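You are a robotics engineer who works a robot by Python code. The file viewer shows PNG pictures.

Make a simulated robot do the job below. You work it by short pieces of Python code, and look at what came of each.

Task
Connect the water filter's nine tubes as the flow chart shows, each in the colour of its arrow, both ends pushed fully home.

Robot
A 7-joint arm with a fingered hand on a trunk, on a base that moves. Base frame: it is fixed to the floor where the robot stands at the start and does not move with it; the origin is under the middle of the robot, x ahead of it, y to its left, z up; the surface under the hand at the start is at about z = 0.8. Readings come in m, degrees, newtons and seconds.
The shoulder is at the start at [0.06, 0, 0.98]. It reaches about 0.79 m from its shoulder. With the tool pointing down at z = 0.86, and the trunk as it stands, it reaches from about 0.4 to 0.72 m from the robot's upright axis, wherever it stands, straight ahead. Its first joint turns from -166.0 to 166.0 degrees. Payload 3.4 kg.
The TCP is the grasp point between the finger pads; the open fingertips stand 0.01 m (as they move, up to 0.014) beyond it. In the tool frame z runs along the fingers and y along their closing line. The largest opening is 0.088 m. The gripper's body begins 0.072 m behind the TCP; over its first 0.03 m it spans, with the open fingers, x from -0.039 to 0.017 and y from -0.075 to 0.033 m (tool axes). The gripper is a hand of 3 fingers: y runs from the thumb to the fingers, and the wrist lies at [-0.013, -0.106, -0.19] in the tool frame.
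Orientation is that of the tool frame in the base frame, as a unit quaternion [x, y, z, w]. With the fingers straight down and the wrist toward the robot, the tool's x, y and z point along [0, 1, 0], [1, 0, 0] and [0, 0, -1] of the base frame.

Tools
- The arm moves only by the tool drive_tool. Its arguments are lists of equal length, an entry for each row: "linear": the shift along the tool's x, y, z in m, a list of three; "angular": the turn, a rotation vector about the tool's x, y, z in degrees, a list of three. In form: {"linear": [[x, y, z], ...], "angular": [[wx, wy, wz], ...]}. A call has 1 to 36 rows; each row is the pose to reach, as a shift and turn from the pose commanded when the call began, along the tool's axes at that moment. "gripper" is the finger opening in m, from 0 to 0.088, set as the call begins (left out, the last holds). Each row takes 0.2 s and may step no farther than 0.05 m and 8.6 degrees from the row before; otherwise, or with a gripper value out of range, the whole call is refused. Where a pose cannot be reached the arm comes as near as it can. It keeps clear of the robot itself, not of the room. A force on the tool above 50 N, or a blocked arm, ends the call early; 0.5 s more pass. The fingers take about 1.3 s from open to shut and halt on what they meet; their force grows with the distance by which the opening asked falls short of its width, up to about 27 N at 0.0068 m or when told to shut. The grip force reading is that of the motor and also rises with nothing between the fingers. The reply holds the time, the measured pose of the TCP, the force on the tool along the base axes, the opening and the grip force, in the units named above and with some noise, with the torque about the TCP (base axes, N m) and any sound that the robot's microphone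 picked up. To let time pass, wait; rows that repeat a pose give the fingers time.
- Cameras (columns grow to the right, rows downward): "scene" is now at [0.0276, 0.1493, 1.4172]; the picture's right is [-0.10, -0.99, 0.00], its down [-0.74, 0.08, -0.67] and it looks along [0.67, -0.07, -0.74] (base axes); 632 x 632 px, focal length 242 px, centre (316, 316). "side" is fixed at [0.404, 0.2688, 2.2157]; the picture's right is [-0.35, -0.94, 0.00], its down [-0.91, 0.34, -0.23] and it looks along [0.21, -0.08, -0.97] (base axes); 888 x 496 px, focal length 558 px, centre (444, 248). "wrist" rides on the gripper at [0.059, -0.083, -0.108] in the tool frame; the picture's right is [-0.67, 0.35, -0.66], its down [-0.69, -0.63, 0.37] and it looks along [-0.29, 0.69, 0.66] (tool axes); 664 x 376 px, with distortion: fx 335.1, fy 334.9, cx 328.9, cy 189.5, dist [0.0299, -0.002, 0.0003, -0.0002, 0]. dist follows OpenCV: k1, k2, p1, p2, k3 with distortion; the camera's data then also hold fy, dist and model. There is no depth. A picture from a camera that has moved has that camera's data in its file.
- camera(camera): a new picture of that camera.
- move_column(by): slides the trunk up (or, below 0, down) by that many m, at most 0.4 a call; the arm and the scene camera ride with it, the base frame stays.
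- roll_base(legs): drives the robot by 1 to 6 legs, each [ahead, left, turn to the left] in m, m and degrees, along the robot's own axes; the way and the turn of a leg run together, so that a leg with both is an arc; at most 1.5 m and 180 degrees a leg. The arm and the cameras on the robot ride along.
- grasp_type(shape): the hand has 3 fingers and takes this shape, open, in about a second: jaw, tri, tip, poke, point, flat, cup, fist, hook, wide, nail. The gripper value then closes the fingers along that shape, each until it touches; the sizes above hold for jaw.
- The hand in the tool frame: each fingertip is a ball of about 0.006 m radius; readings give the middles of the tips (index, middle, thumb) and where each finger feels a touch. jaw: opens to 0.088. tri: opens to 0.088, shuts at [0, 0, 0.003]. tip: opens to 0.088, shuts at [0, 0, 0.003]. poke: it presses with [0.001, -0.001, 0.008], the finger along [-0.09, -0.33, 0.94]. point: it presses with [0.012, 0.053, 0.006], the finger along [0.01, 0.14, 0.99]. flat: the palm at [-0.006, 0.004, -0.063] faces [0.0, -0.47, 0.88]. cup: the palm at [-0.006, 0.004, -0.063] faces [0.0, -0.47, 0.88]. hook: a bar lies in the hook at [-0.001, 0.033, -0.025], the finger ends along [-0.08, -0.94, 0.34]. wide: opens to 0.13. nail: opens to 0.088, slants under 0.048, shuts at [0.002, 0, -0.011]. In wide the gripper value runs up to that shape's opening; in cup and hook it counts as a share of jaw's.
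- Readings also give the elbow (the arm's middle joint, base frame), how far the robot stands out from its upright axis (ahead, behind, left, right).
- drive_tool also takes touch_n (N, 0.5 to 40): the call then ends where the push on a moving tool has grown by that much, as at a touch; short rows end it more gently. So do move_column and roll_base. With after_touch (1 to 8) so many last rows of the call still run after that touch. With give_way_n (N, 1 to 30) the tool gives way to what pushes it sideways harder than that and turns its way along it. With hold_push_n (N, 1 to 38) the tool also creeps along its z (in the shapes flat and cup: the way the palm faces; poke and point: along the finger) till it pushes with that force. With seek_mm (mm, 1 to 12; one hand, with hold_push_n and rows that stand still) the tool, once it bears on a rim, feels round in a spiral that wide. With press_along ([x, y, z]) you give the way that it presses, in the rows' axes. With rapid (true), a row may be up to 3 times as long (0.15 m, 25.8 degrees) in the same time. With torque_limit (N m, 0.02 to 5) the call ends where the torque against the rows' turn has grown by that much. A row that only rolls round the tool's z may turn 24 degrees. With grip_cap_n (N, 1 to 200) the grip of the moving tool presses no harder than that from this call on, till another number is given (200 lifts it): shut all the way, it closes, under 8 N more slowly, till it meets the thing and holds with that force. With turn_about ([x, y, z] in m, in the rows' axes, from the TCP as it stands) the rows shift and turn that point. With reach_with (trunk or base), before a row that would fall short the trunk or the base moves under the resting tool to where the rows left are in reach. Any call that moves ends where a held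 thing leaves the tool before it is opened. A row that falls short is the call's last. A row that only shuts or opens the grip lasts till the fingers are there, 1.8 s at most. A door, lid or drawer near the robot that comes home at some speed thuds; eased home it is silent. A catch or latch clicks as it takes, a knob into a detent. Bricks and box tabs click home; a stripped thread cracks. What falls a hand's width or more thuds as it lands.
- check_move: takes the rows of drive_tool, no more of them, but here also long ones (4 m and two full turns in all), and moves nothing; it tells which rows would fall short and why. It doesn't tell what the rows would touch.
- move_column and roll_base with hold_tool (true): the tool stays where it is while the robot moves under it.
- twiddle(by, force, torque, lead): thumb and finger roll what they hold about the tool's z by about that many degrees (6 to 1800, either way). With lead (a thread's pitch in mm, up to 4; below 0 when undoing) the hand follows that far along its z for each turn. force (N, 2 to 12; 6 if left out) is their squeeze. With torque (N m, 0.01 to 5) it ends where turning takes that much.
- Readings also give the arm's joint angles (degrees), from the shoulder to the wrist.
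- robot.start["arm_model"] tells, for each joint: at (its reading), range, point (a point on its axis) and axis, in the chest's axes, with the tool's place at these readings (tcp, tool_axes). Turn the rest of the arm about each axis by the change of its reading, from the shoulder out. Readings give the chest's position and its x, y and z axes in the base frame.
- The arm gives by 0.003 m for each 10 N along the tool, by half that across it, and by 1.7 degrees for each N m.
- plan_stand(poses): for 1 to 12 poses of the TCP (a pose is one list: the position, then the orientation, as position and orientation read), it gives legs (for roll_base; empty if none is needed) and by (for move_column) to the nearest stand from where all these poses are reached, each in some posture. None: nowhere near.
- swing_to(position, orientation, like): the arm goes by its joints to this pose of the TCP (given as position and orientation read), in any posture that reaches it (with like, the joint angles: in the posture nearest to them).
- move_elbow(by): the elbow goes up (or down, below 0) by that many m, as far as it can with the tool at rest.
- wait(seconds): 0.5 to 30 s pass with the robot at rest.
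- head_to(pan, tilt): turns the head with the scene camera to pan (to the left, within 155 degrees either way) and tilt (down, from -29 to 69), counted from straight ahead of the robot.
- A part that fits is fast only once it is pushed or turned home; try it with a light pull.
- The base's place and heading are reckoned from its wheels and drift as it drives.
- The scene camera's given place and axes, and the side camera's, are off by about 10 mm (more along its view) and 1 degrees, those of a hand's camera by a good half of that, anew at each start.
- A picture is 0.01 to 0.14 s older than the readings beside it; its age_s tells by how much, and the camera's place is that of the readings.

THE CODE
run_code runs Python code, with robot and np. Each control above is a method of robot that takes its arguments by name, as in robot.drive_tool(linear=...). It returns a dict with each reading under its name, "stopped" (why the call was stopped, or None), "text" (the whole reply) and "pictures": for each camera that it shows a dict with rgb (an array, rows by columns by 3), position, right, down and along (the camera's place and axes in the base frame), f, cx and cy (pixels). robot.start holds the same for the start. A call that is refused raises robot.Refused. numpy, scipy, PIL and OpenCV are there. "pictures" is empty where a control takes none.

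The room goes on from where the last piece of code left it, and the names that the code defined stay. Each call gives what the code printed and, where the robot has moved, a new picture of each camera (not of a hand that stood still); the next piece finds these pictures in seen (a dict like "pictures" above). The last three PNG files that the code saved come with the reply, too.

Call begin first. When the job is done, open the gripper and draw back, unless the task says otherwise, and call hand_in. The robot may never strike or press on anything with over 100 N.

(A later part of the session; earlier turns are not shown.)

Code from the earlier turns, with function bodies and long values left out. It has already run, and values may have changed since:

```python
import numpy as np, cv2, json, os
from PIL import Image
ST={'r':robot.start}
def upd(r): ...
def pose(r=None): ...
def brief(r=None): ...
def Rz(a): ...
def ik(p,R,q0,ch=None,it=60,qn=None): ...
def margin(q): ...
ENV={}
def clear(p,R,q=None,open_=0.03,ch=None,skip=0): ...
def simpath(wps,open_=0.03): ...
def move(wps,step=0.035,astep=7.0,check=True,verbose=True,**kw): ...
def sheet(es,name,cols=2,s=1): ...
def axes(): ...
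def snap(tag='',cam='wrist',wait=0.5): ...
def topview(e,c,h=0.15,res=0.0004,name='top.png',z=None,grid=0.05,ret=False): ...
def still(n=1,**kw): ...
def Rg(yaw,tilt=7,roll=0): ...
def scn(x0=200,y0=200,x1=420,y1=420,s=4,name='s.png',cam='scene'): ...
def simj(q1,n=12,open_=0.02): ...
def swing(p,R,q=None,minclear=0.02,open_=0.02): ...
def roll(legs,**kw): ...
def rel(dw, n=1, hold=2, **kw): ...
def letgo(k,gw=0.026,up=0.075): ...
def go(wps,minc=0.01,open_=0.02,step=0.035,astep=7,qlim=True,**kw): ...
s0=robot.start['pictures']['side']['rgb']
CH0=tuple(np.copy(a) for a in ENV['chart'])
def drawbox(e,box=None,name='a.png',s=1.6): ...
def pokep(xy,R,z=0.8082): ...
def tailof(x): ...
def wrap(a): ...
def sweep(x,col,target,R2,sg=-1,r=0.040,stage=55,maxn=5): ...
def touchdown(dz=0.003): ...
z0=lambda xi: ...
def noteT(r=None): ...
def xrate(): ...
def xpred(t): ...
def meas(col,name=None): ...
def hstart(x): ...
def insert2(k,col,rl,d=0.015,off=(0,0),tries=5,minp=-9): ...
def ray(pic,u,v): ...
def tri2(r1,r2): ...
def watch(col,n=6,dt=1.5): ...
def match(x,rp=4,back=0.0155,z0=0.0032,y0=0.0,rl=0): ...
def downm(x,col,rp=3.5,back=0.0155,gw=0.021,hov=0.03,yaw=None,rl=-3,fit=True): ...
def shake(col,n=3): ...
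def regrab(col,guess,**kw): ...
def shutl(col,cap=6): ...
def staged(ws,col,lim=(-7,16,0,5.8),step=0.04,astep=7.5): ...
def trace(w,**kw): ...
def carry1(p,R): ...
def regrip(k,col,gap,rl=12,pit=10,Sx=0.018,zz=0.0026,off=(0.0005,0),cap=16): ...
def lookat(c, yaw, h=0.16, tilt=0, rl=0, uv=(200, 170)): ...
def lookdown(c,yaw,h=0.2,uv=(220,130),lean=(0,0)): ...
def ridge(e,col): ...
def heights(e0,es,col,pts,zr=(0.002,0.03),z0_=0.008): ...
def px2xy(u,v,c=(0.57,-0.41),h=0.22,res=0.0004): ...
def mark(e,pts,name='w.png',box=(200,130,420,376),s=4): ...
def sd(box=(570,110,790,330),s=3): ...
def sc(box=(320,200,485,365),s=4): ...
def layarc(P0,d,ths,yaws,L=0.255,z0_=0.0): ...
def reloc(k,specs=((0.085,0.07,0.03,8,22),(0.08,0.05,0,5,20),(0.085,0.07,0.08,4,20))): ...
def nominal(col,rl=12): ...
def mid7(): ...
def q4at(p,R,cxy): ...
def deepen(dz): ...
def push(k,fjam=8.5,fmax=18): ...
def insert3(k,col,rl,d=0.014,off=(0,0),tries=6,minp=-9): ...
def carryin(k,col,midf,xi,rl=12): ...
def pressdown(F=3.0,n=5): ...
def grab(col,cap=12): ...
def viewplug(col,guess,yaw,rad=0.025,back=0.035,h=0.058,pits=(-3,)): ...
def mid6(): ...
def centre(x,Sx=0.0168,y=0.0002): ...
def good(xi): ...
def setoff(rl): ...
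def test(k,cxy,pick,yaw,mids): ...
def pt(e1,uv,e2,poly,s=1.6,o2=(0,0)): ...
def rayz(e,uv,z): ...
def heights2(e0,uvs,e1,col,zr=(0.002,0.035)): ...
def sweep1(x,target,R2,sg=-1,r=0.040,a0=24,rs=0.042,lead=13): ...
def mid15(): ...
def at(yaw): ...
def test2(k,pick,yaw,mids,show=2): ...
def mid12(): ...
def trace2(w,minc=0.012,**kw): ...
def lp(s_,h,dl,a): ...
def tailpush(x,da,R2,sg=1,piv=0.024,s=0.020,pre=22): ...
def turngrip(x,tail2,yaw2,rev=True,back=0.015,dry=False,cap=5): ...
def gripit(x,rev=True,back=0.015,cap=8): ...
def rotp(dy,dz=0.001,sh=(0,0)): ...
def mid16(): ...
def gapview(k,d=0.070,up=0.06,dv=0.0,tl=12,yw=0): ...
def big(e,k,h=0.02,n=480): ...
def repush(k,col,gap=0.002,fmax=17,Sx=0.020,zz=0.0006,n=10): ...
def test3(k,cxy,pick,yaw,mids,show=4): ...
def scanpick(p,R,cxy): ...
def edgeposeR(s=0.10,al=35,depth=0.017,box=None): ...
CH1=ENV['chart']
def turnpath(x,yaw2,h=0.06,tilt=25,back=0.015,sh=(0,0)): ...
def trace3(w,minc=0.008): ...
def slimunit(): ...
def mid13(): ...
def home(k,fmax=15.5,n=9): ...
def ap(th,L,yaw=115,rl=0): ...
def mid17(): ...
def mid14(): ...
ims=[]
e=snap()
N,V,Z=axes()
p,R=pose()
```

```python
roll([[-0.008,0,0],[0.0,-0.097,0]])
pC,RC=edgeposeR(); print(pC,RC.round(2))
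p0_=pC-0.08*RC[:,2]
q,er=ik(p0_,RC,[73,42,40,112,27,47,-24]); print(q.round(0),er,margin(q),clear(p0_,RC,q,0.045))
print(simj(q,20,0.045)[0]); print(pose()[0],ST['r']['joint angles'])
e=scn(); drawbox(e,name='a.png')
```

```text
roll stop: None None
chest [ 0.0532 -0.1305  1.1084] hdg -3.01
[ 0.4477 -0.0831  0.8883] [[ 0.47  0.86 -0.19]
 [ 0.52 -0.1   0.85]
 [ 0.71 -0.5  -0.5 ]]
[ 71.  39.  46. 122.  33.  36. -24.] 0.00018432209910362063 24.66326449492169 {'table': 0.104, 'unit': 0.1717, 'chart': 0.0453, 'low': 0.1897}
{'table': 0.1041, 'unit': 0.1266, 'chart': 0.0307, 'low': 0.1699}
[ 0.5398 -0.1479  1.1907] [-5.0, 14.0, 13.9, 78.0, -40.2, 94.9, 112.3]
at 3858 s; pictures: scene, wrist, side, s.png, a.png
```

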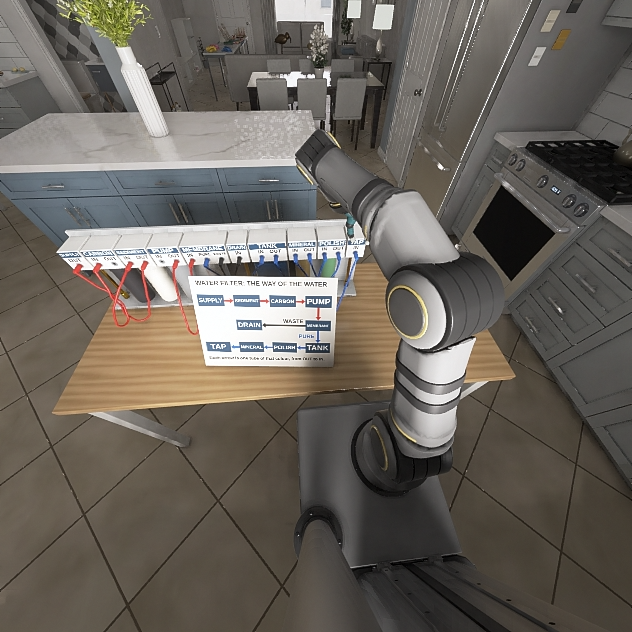

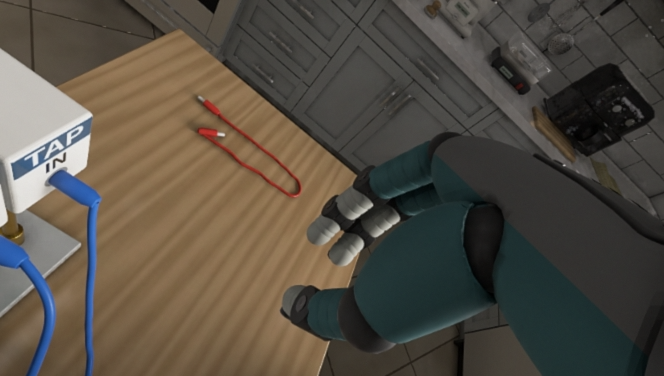

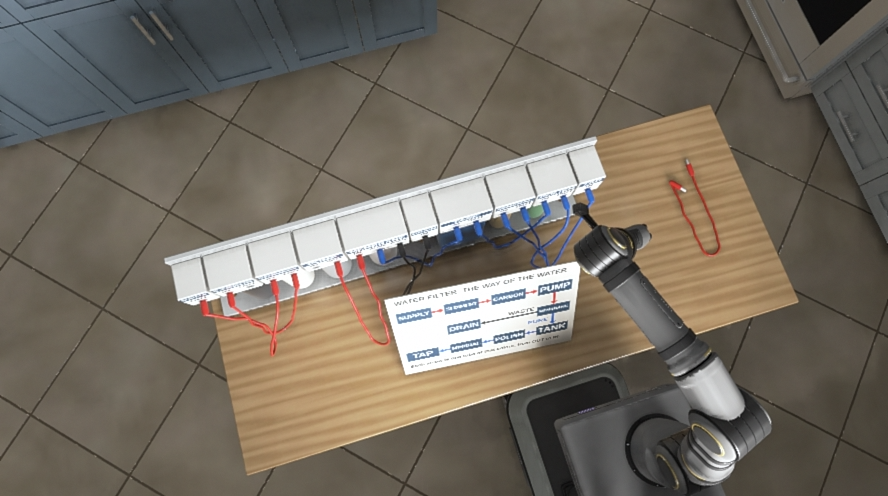

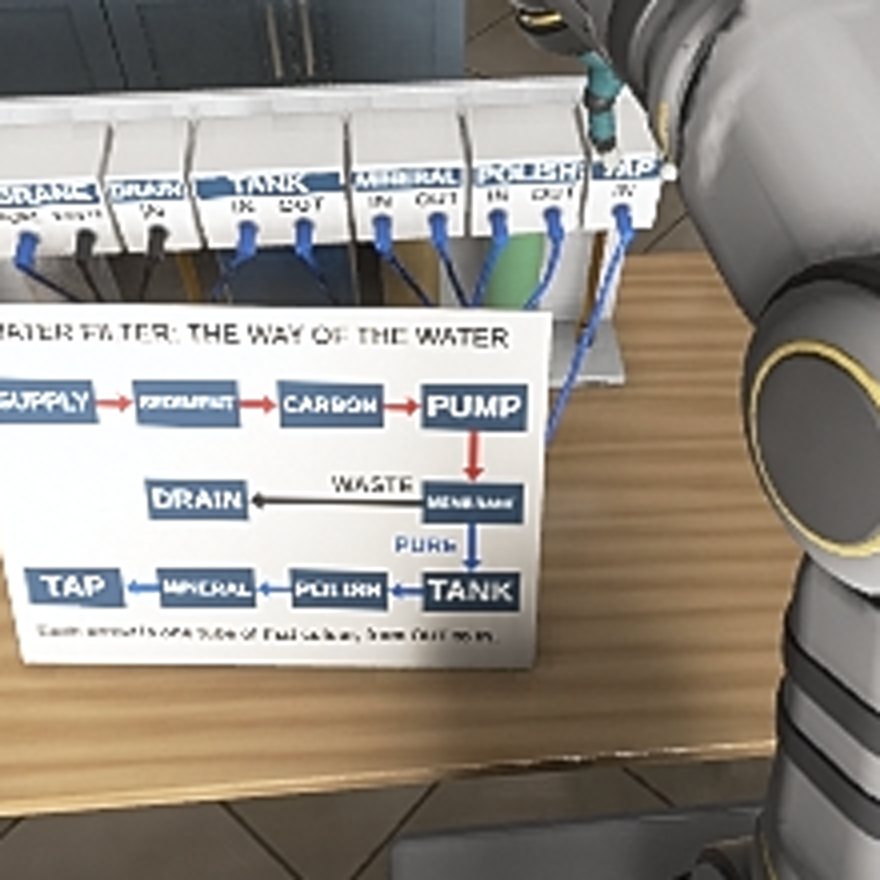

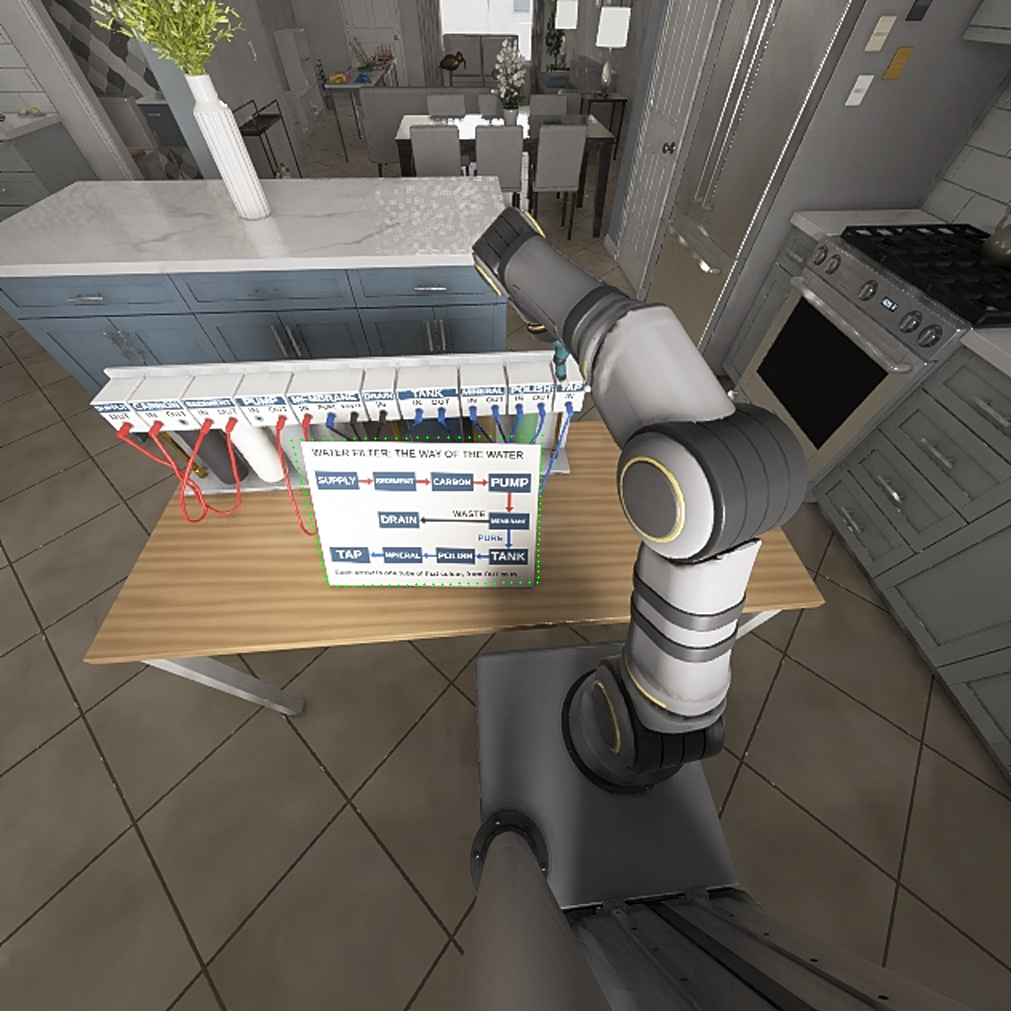

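```python
go([((0.48,-0.30,1.15),Rg(-15,8,0))],qlim=False)
p1_=p0_+[0,-0.04,0.05]; q,er=ik(p1_,RC,[73,42,40,112,27,47,-24]); print(q.round(0),er,simj(q,20,0.045)[0])
swing(p1_,RC,q=q,open_=0.045)
still(3,gripper=0.045)
d=np.array(CH1[0])-ENV['chart'][0]; print('d',d)
print(simpath([(p0_,RC),(pC,RC),(pC+d,RC),(pC+d-0.06*RC[:,2],RC)],0.045))
go([(p0_+0.03*RC[:,2],RC)],minc=0.002,open_=0.045,qlim=False); e=snap(); drawbox(e,name='a.png')
```

```text
[ 75.  32.  46. 117.  32.  48. -20.] 0.0001394643219052886 {'table': 0.1438, 'unit': 0.1619, 'chart': 0.0783, 'low': 0.197}
t 3862.7 p [ 0.4627 -0.1914  0.9785] x [0.468 0.526 0.71 ] z [-0.19   0.845 -0.5  ] F [0.4, 0.2, 0.2] w 0.0213 gf 0.1 q [73.0, 30.7, 44.3, 117.2, 33.6, 49.1, -21.2] stop None
d [-0.0045 -0.0768  0.    ]
({'table': 0.0642, 'unit': 0.17, 'chart': 0.0176, 'low': 0.1897}, 0.0, array([ 71.,  41.,  38., 115.,  31.,  44., -28.]), 16.0)
at 3866 s; pictures: scene, wrist, side, a.png
```

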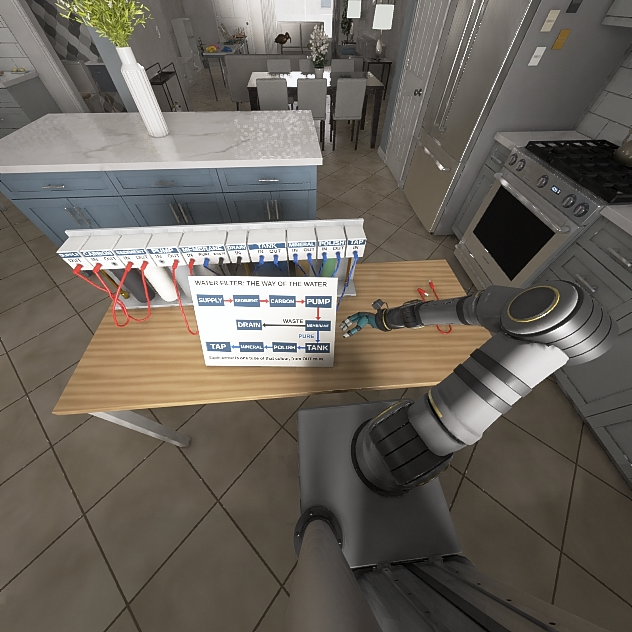

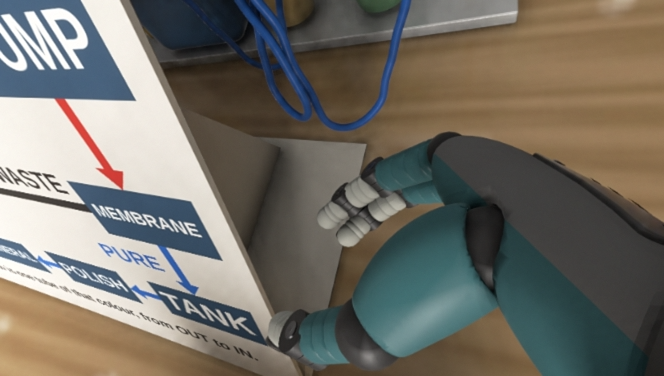

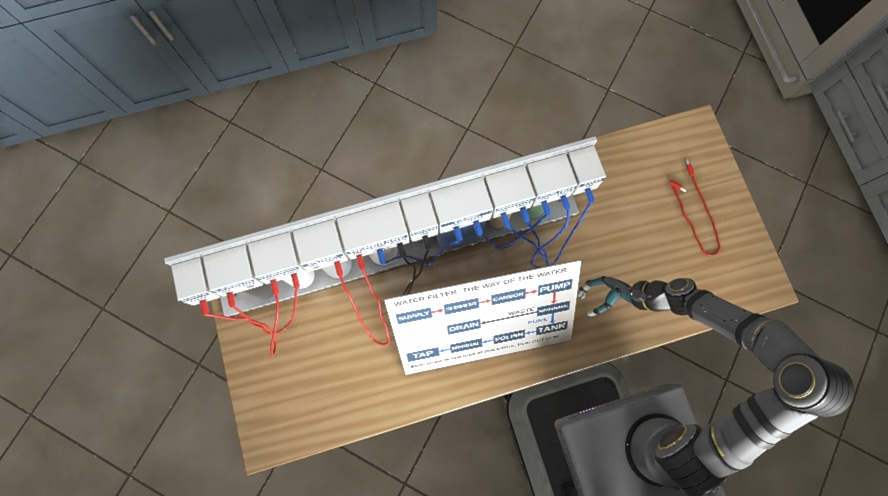

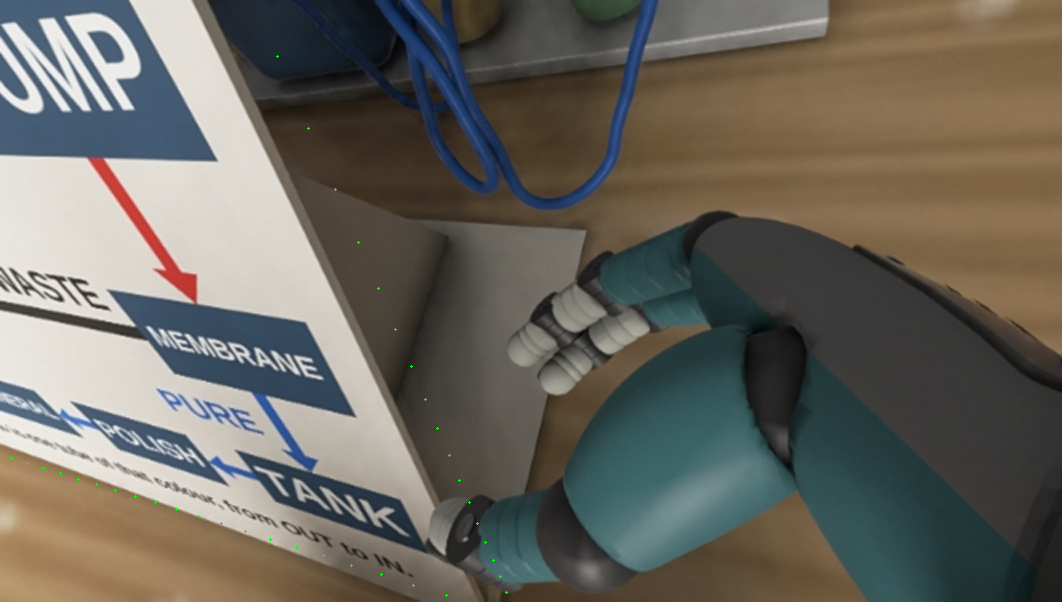

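```python
r=move([(pC,RC)],step=0.01,touch_n=3); e=snap(); drawbox(e,name='a.png'); print(r.get('touch'))
```

```text
t 3868.3 p [ 0.4445 -0.0843  0.8881] x [0.47  0.523 0.711] z [-0.191  0.847 -0.496] F [0.5, 0.1, -0.4] w 0.0446 gf 0.0 q [67.7, 46.3, 48.9, 131.3, 40.8, 20.0, -32.6] stop None
None
at 3869 s; pictures: scene, wrist, side, a.png
```

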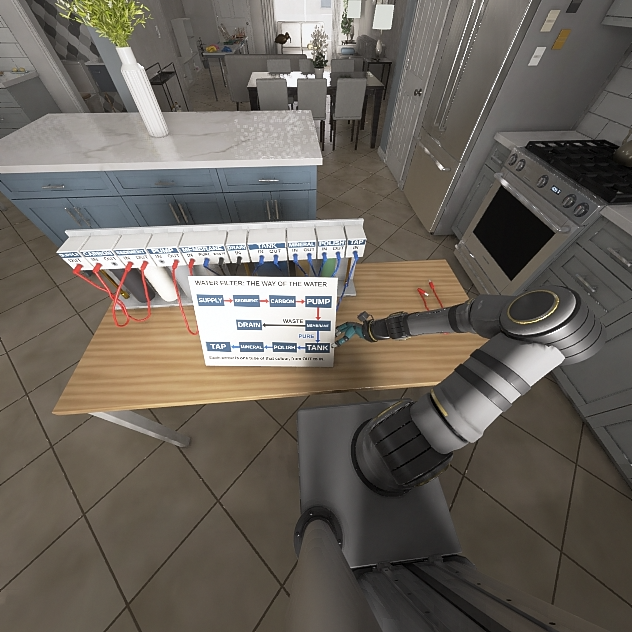

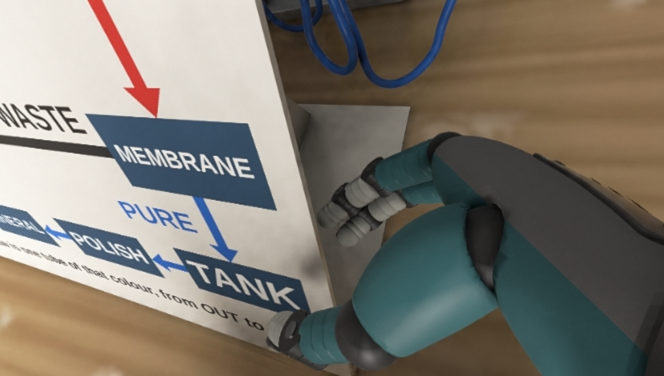

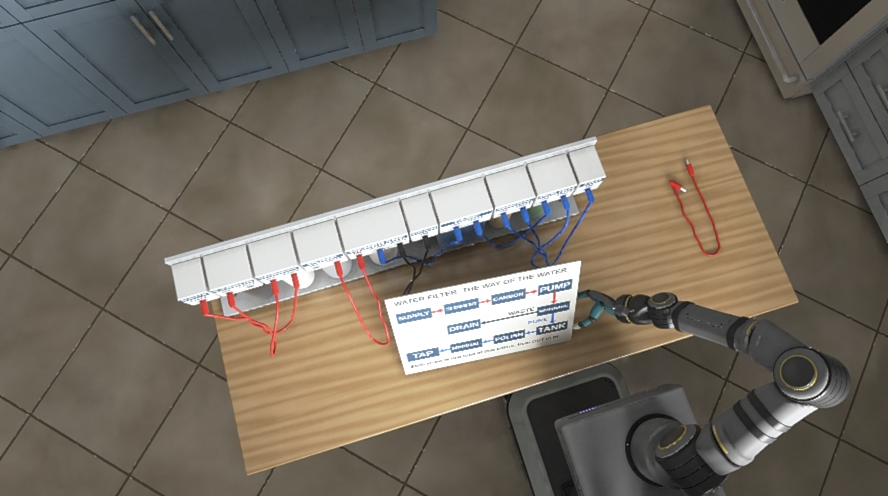

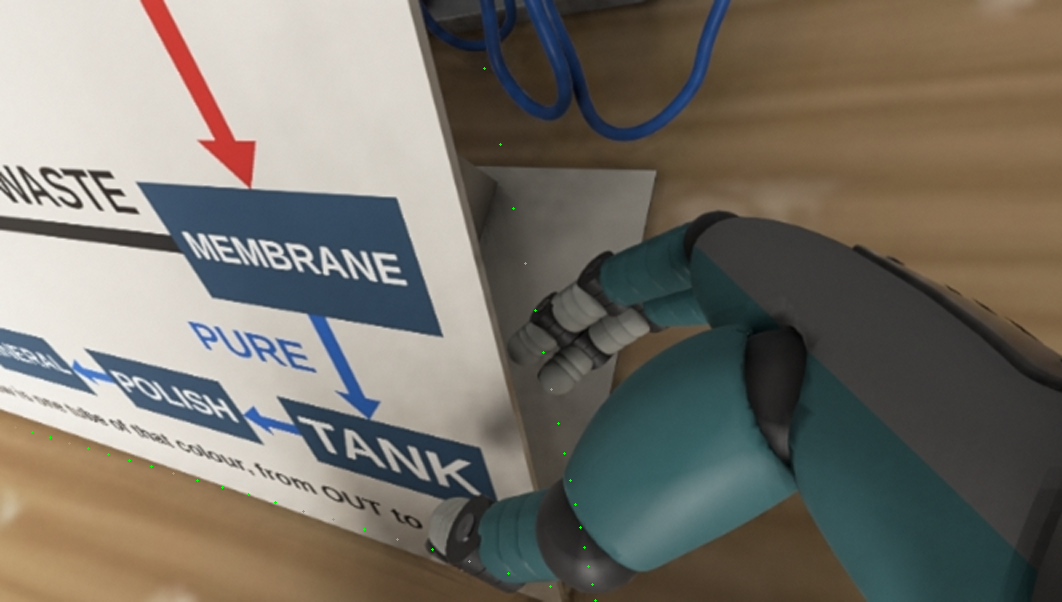

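```python
c0=ENV['chart'][1][:,0]
rel(c0*0.006,2,1,touch_n=3)
r=still(4,gripper=0,grip_cap_n=8); print(r.get('touch'),r['width'],r.get('mean force'),r['finger_force'])
ims=[sd((370,200,650,400),2)]
pa=pose()[0]
r=rel(d,10,1,touch_n=8); brief(); print(r.get('touch'),pose()[0]-pa)
ims.append(sd((370,200,650,400),2)); sheet(ims,'a.png',2)
```

```text
[[0.0055, -0.0012, 0.0046], [-0.0105, -0.0013, 0.0011], [0.0, -0.004, 0.0019]] 0.0 [0.17, 0.19, -0.02] 8.1
t 3876.0 p [ 0.4399 -0.1563  0.8876] x [0.468 0.525 0.711] z [-0.191  0.846 -0.498] F [-0.1, 0.9, 1.3] w 0.0 gf 7.4 q [70.6, 44.5, 41.2, 124.2, 34.5, 32.4, -32.5] stop None
[[0.0061, -0.0004, 0.0037], [-0.01, -0.0016, 0.002], [0.0018, -0.0037, 0.0022]] [-0.0066 -0.0753  0.    ]
at 3876 s; pictures: scene, wrist, side, a.png
```

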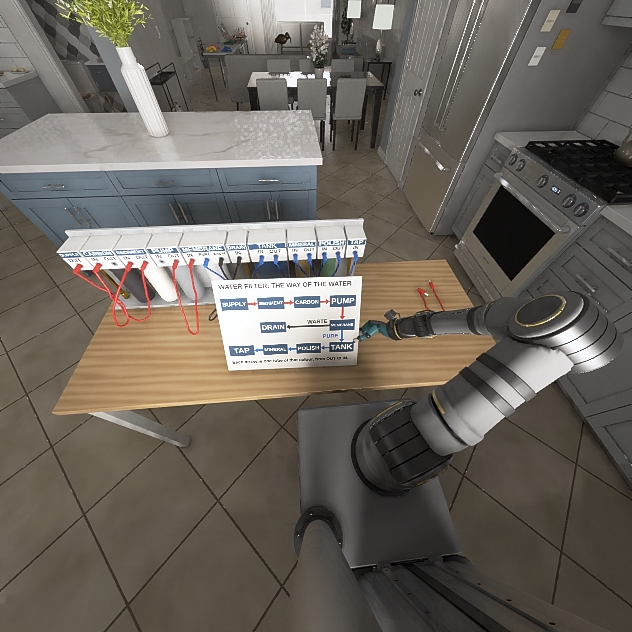

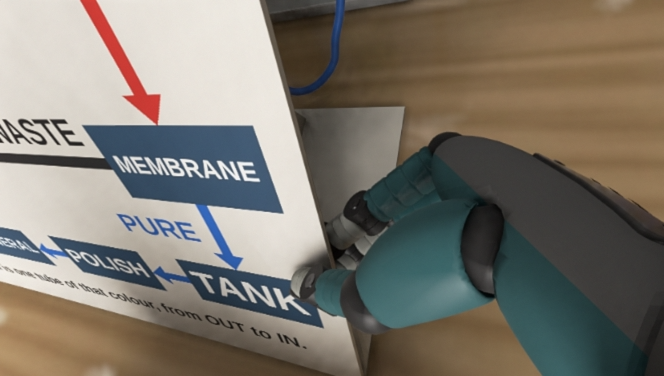

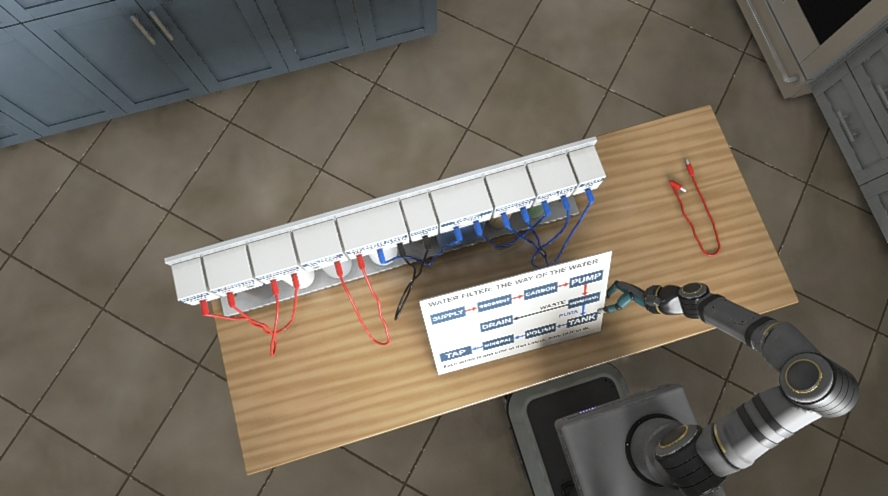

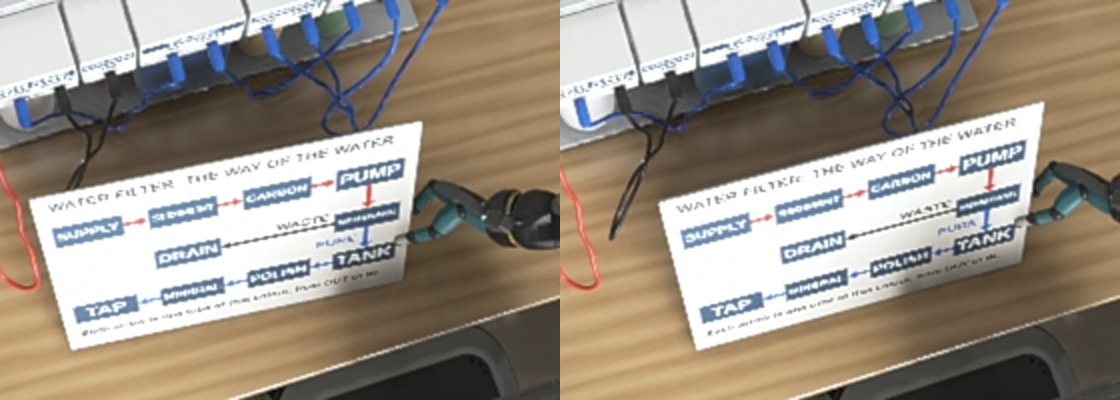

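```python
still(4,gripper=0.04); p,R=pose()
r=move([(p-0.06*R[:,2],R),(p-0.06*R[:,2]+[0,-0.04,0.07],R)],step=0.015,touch_n=4)
s1=robot.camera(camera='side')['pictures']['side']
a=cv2.resize(s0[230:400,390:640],None,fx=3,fy=3,interpolation=cv2.INTER_CUBIC); b=cv2.resize(s1['rgb'][230:400,390:640],None,fx=3,fy=3,interpolation=cv2.INTER_CUBIC)
sheet([a,b],'a.png',2)
print(CH0,CH1)
```

```text
t 3884.2 p [ 0.4517 -0.2488  0.9873] x [0.468 0.525 0.711] z [-0.191  0.846 -0.498] F [0.2, 0.4, -0.7] w 0.0384 gf 0.1 q [73.9, 32.3, 38.0, 109.4, 30.5, 58.2, -22.8] stop None
(array([0.5226, 0.0374, 0.932 ]), array([[ 0.27  ,  0.4785,  0.8356],
       [ 0.9629, -0.1342, -0.2343],
       [ 0.    ,  0.8678, -0.4969]]), array([0.2125, 0.1521, 0.003 ])) (array([0.491 , 0.0339, 0.932 ]), array([[ 0.116 ,  0.4936,  0.8619],
       [ 0.9932, -0.0577, -0.1007],
       [ 0.    ,  0.8678, -0.4969]]), array([0.2125, 0.1521, 0.003 ]))
at 3884 s; pictures: scene, wrist, side, a.png
```

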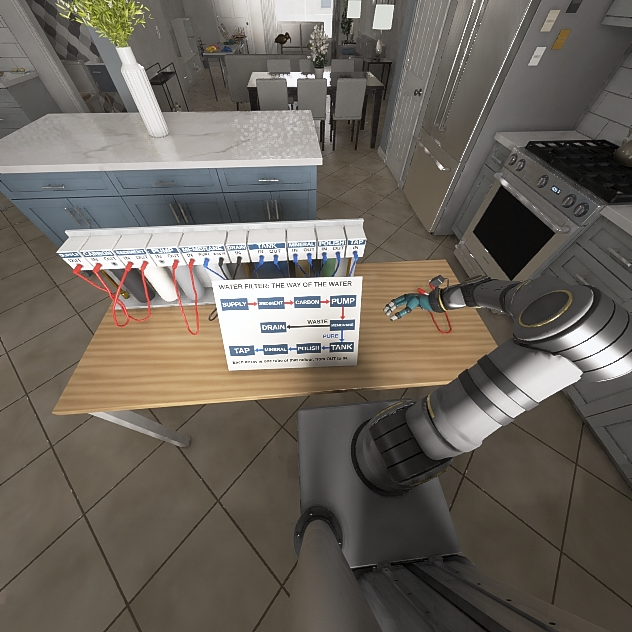

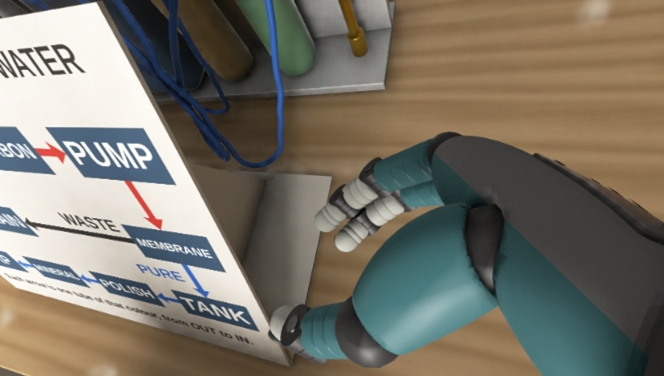

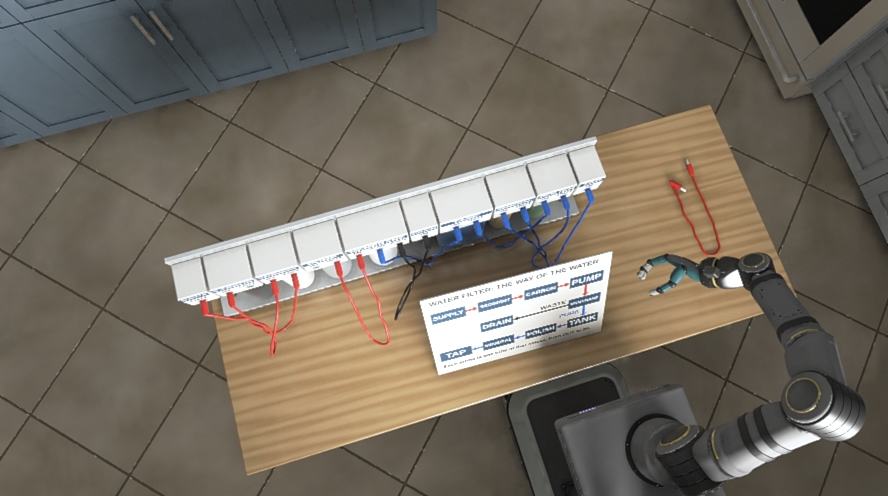

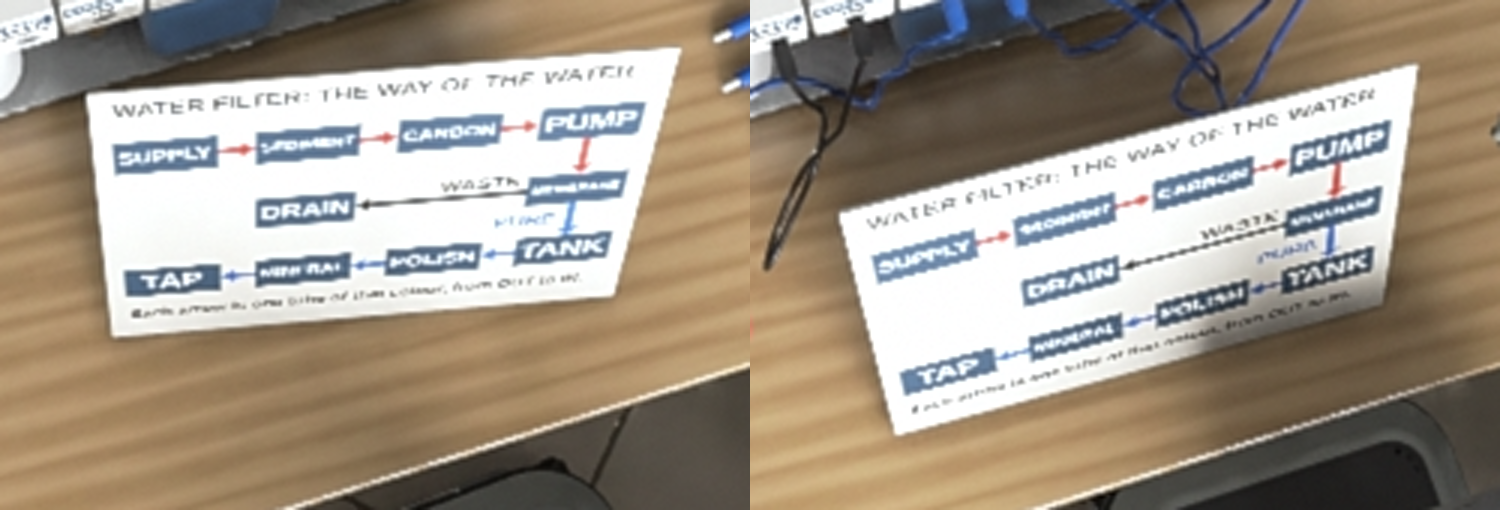

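```python
def bp(pic,uv,z):
    d=np.array(pic['along'])+np.array(pic['right'])*(uv[0]-pic['cx'])/pic['f']+np.array(pic['down'])*(uv[1]-pic['cy'])/pic['f'];o=np.array(pic['position']);return o+d*(z-o[2])/d[2]
def chartfit(c1,pic):
    c0_=[(86,94),(682,48),(613,296),(111,337)];zz=[1.064,1.064,0.803,0.803]
    A=np.array([bp(pic,(390+u/3,230+v/3),z)[:2] for (u,v),z in zip(c0_,zz)]);B=np.array([bp(pic,(390+u/3,230+v/3),z)[:2] for (u,v),z in zip(c1,zz)])
    a,b=A-A.mean(0),B-B.mean(0);an=np.degrees(np.arctan2((a[:,0]*b[:,1]-a[:,1]*b[:,0]).sum(),(a*b).sum()))
    print('orig centre',A.mean(0),'now',B.mean(0),'shift',B.mean(0)-A.mean(0),'turn',an,'resid',np.abs(a@Rz(an)[:2,:2].T-b).max());return B.mean(0)-A.mean(0),an
dsh,an=chartfit([(88,212),(668,64),(634,304),(146,436)],s1)
ENV['chart']=(CH0[0]+np.r_[dsh,0],Rz(an)@CH0[1],CH0[2]); print(ENV['chart'])
p=np.array([0.50,-0.33,1.12]);R=Rg(-20,8,0); q=ik(p,R,[20,15,10,80,-40,88,105])[0]; print(q.round(0),simj(q,20,0.04)[0])
swing(p,R,q=q,open_=0.04)
e=scn(); drawbox(e,name='a.png')
```

```text
orig centre [0.516  0.0539] now [0.47   0.0608] shift [-0.046   0.0069] turn 10.07951957678031 resid 0.0009720686894928166
(array([0.4766, 0.0443, 0.932 ]), array([[ 0.0973,  0.4946,  0.8637],
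       [ 0.9953, -0.0483, -0.0844],
       [ 0.    ,  0.8678, -0.4969]]), array([0.2125, 0.1521, 0.003 ]))
[ 19.  12.  11.  94. -41.  77. 112.] {'table': 0.1569, 'unit': 0.1455, 'chart': 0.0683, 'low': 0.2263}
t 3886.9 p [ 0.4997 -0.3298  1.1198] x [ 0.929 -0.342  0.137] z [ 0.13  -0.045 -0.991] F [-0.1, -1.0, -0.2] w 0.0389 gf 0.0 q [22.0, 12.2, 14.6, 93.5, -41.8, 77.9, 112.5] stop None
at 3887 s; pictures: scene, wrist, side, s.png, a.png
```

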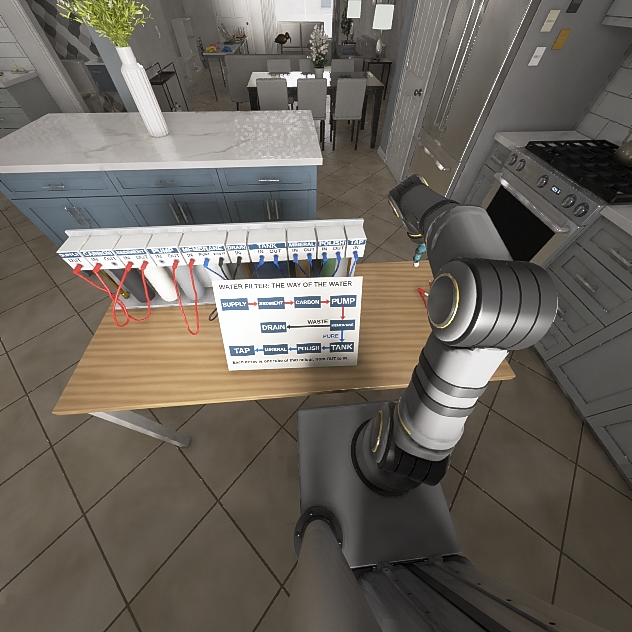

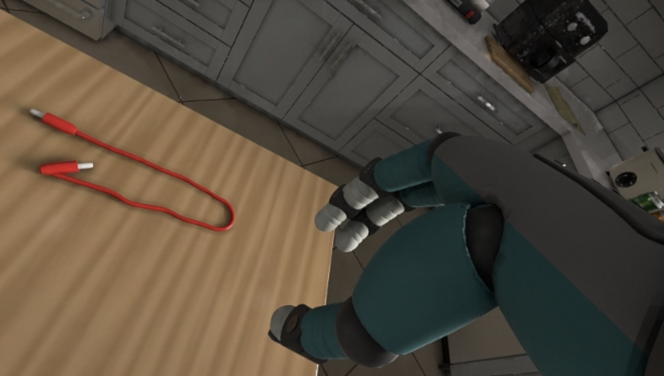

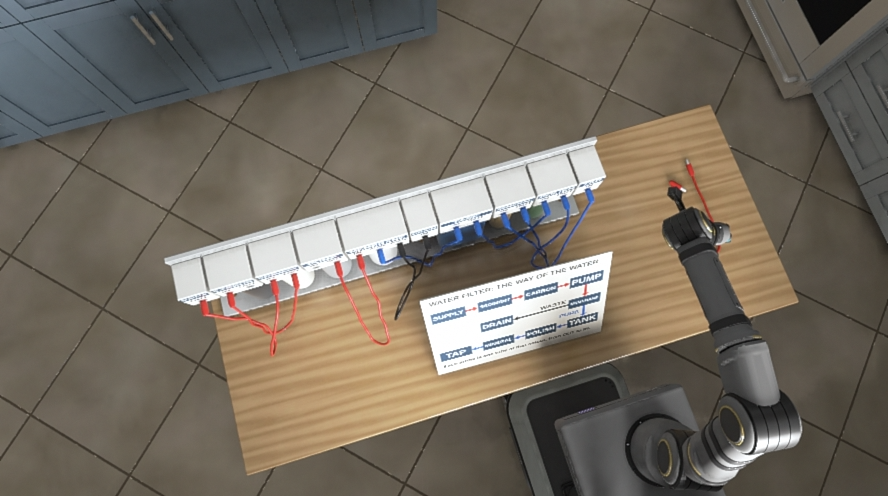

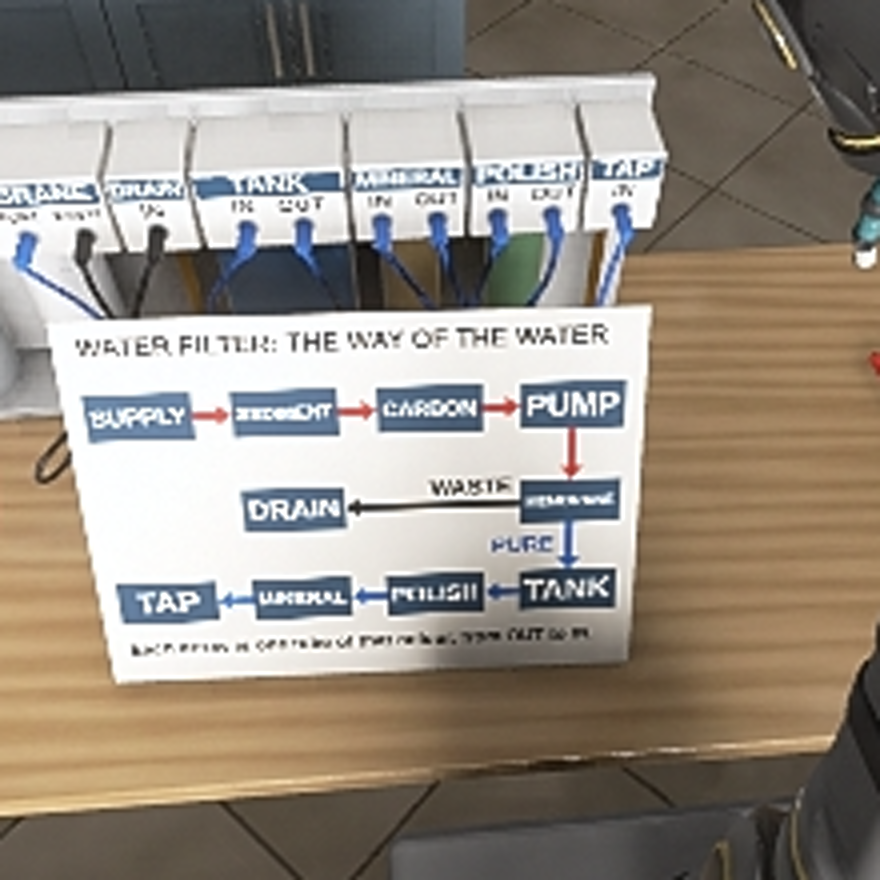

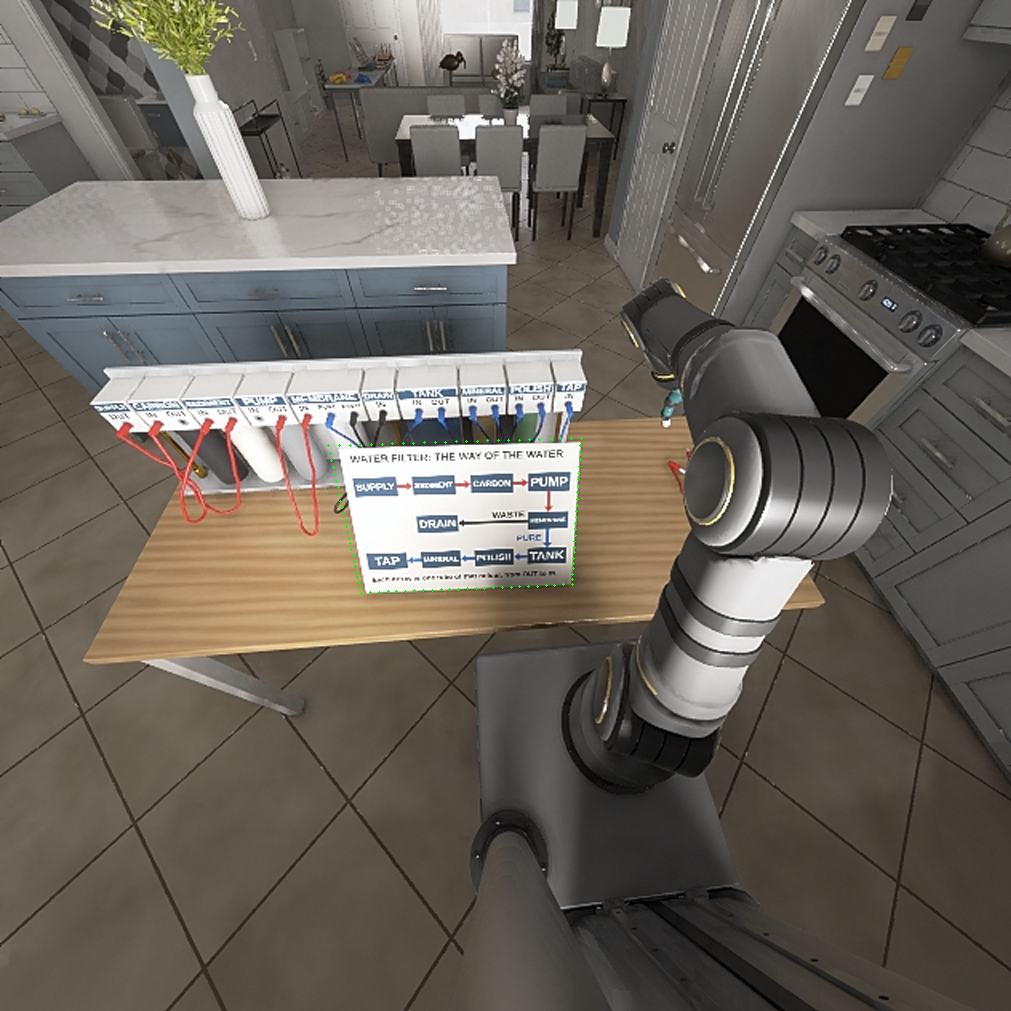

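```python
roll([[-0.005,-0.03,0]])
p,R=lookdown((0.58,-0.52),-25,h=0.27,uv=(230,120)); print(p); print(simpath([(p,R)]))
go([(p,R)],qlim=False); e=snap(); topview(e,(0.58,-0.52),h=0.17,res=0.0004,name='a.png')
```

```text
roll stop: None None
chest [ 0.0476 -0.1594  1.1084] hdg -3.10
[ 0.5248 -0.4762  0.9446]
({'table': 0.1257, 'unit': 0.188, 'chart': 0.1731, 'low': 0.2871}, 0.0001, array([48., 56., 16., 55., -9., 76., 76.]), 39.5)
at 3892 s; pictures: scene, wrist, side, a.png
```

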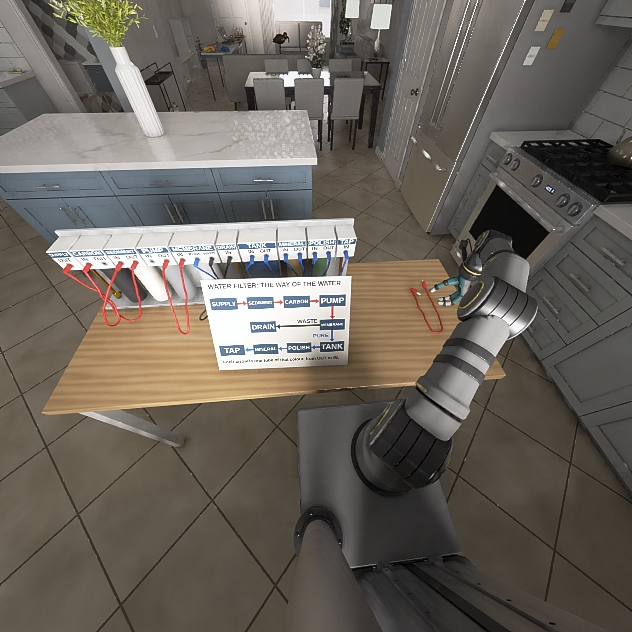

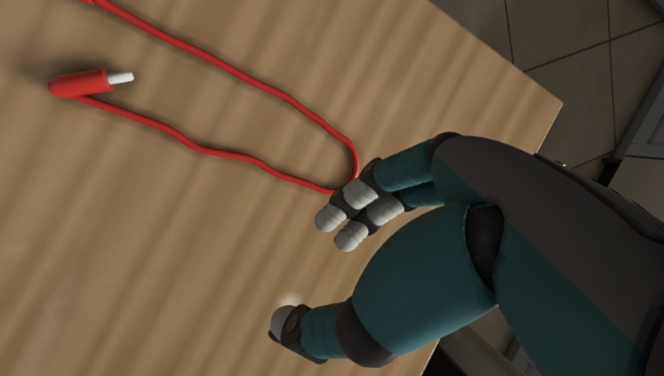

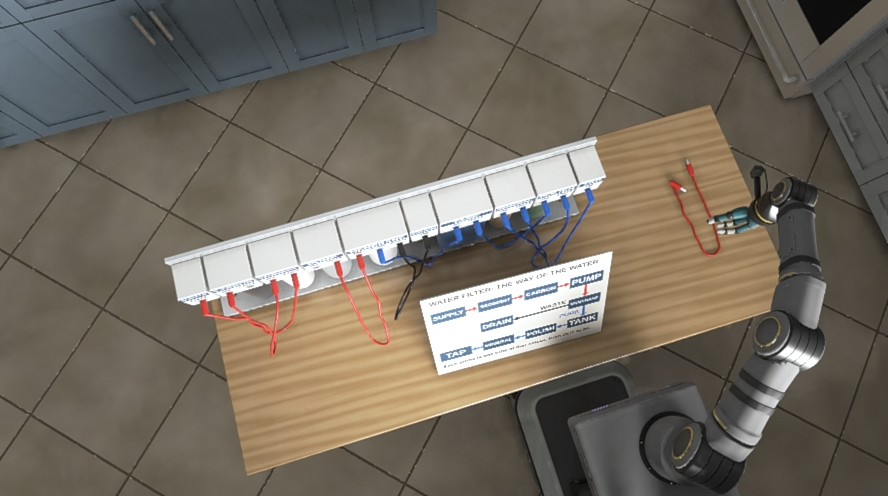

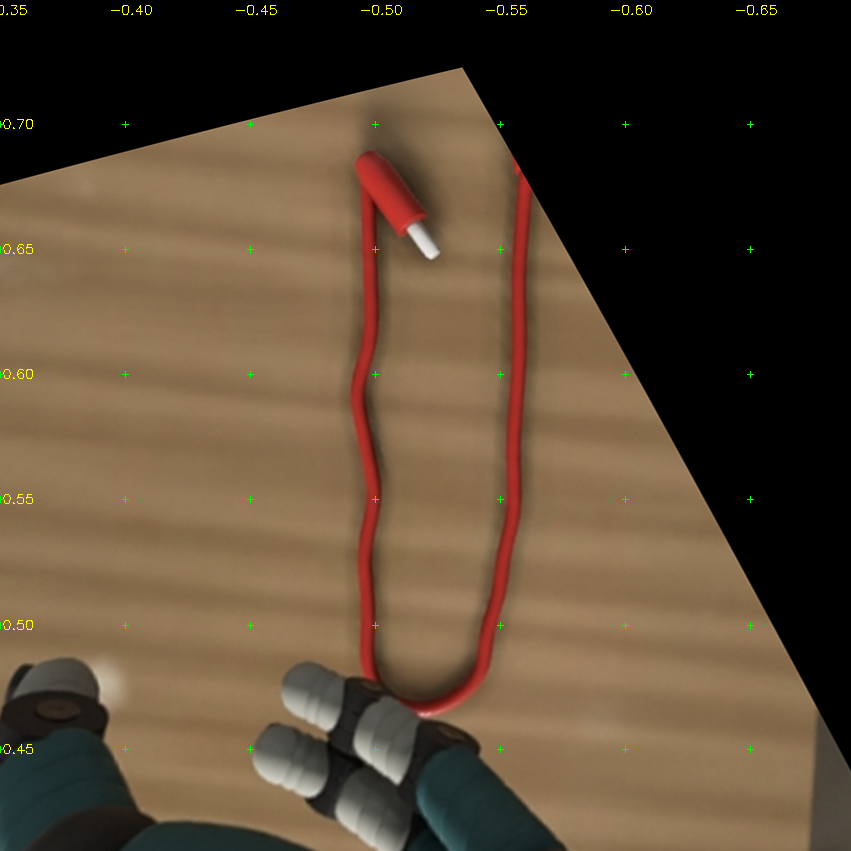

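```python
upd(robot.grasp_type(shape='poke'))
pa,Ra=pokep((0.492,-0.521),Rg(-10,6,0)); pb,Rb=pokep((0.30,-0.521),Rg(-40,6,0)); pc,Rc_=pokep((0.271,-0.521),Rg(-45,6,0),0.8055)
print(simpath([(pa+[0,0,0.05],Ra),(pa,Ra),(pb,Rb),(pc,Rc_)]))
r=move([(pa+[0,0,0.05],Ra),(pa+[0,0,0.012],Ra)]); e=snap(); topview(e,(0.52,-0.52),h=0.1,res=0.0003,name='a.png')
```

```text
({'table': 0.0024, 'unit': 0.2141, 'chart': 0.148, 'low': 0.2754}, 0.0001, array([ 16.,  49., -32., 118., -44.,  19., 138.]), 28.5)
t 3895.9 p [ 0.4879 -0.5191  0.8198] x [ 0.979 -0.175  0.106] z [ 0.105 -0.017 -0.994] F [0.0, -0.8, 0.0] w 0.0002 gf 0.0 q [18.0, 54.6, -16.4, 90.2, -48.5, 26.5, 115.7] stop None
at 3896 s; pictures: scene, wrist, side, a.png
```

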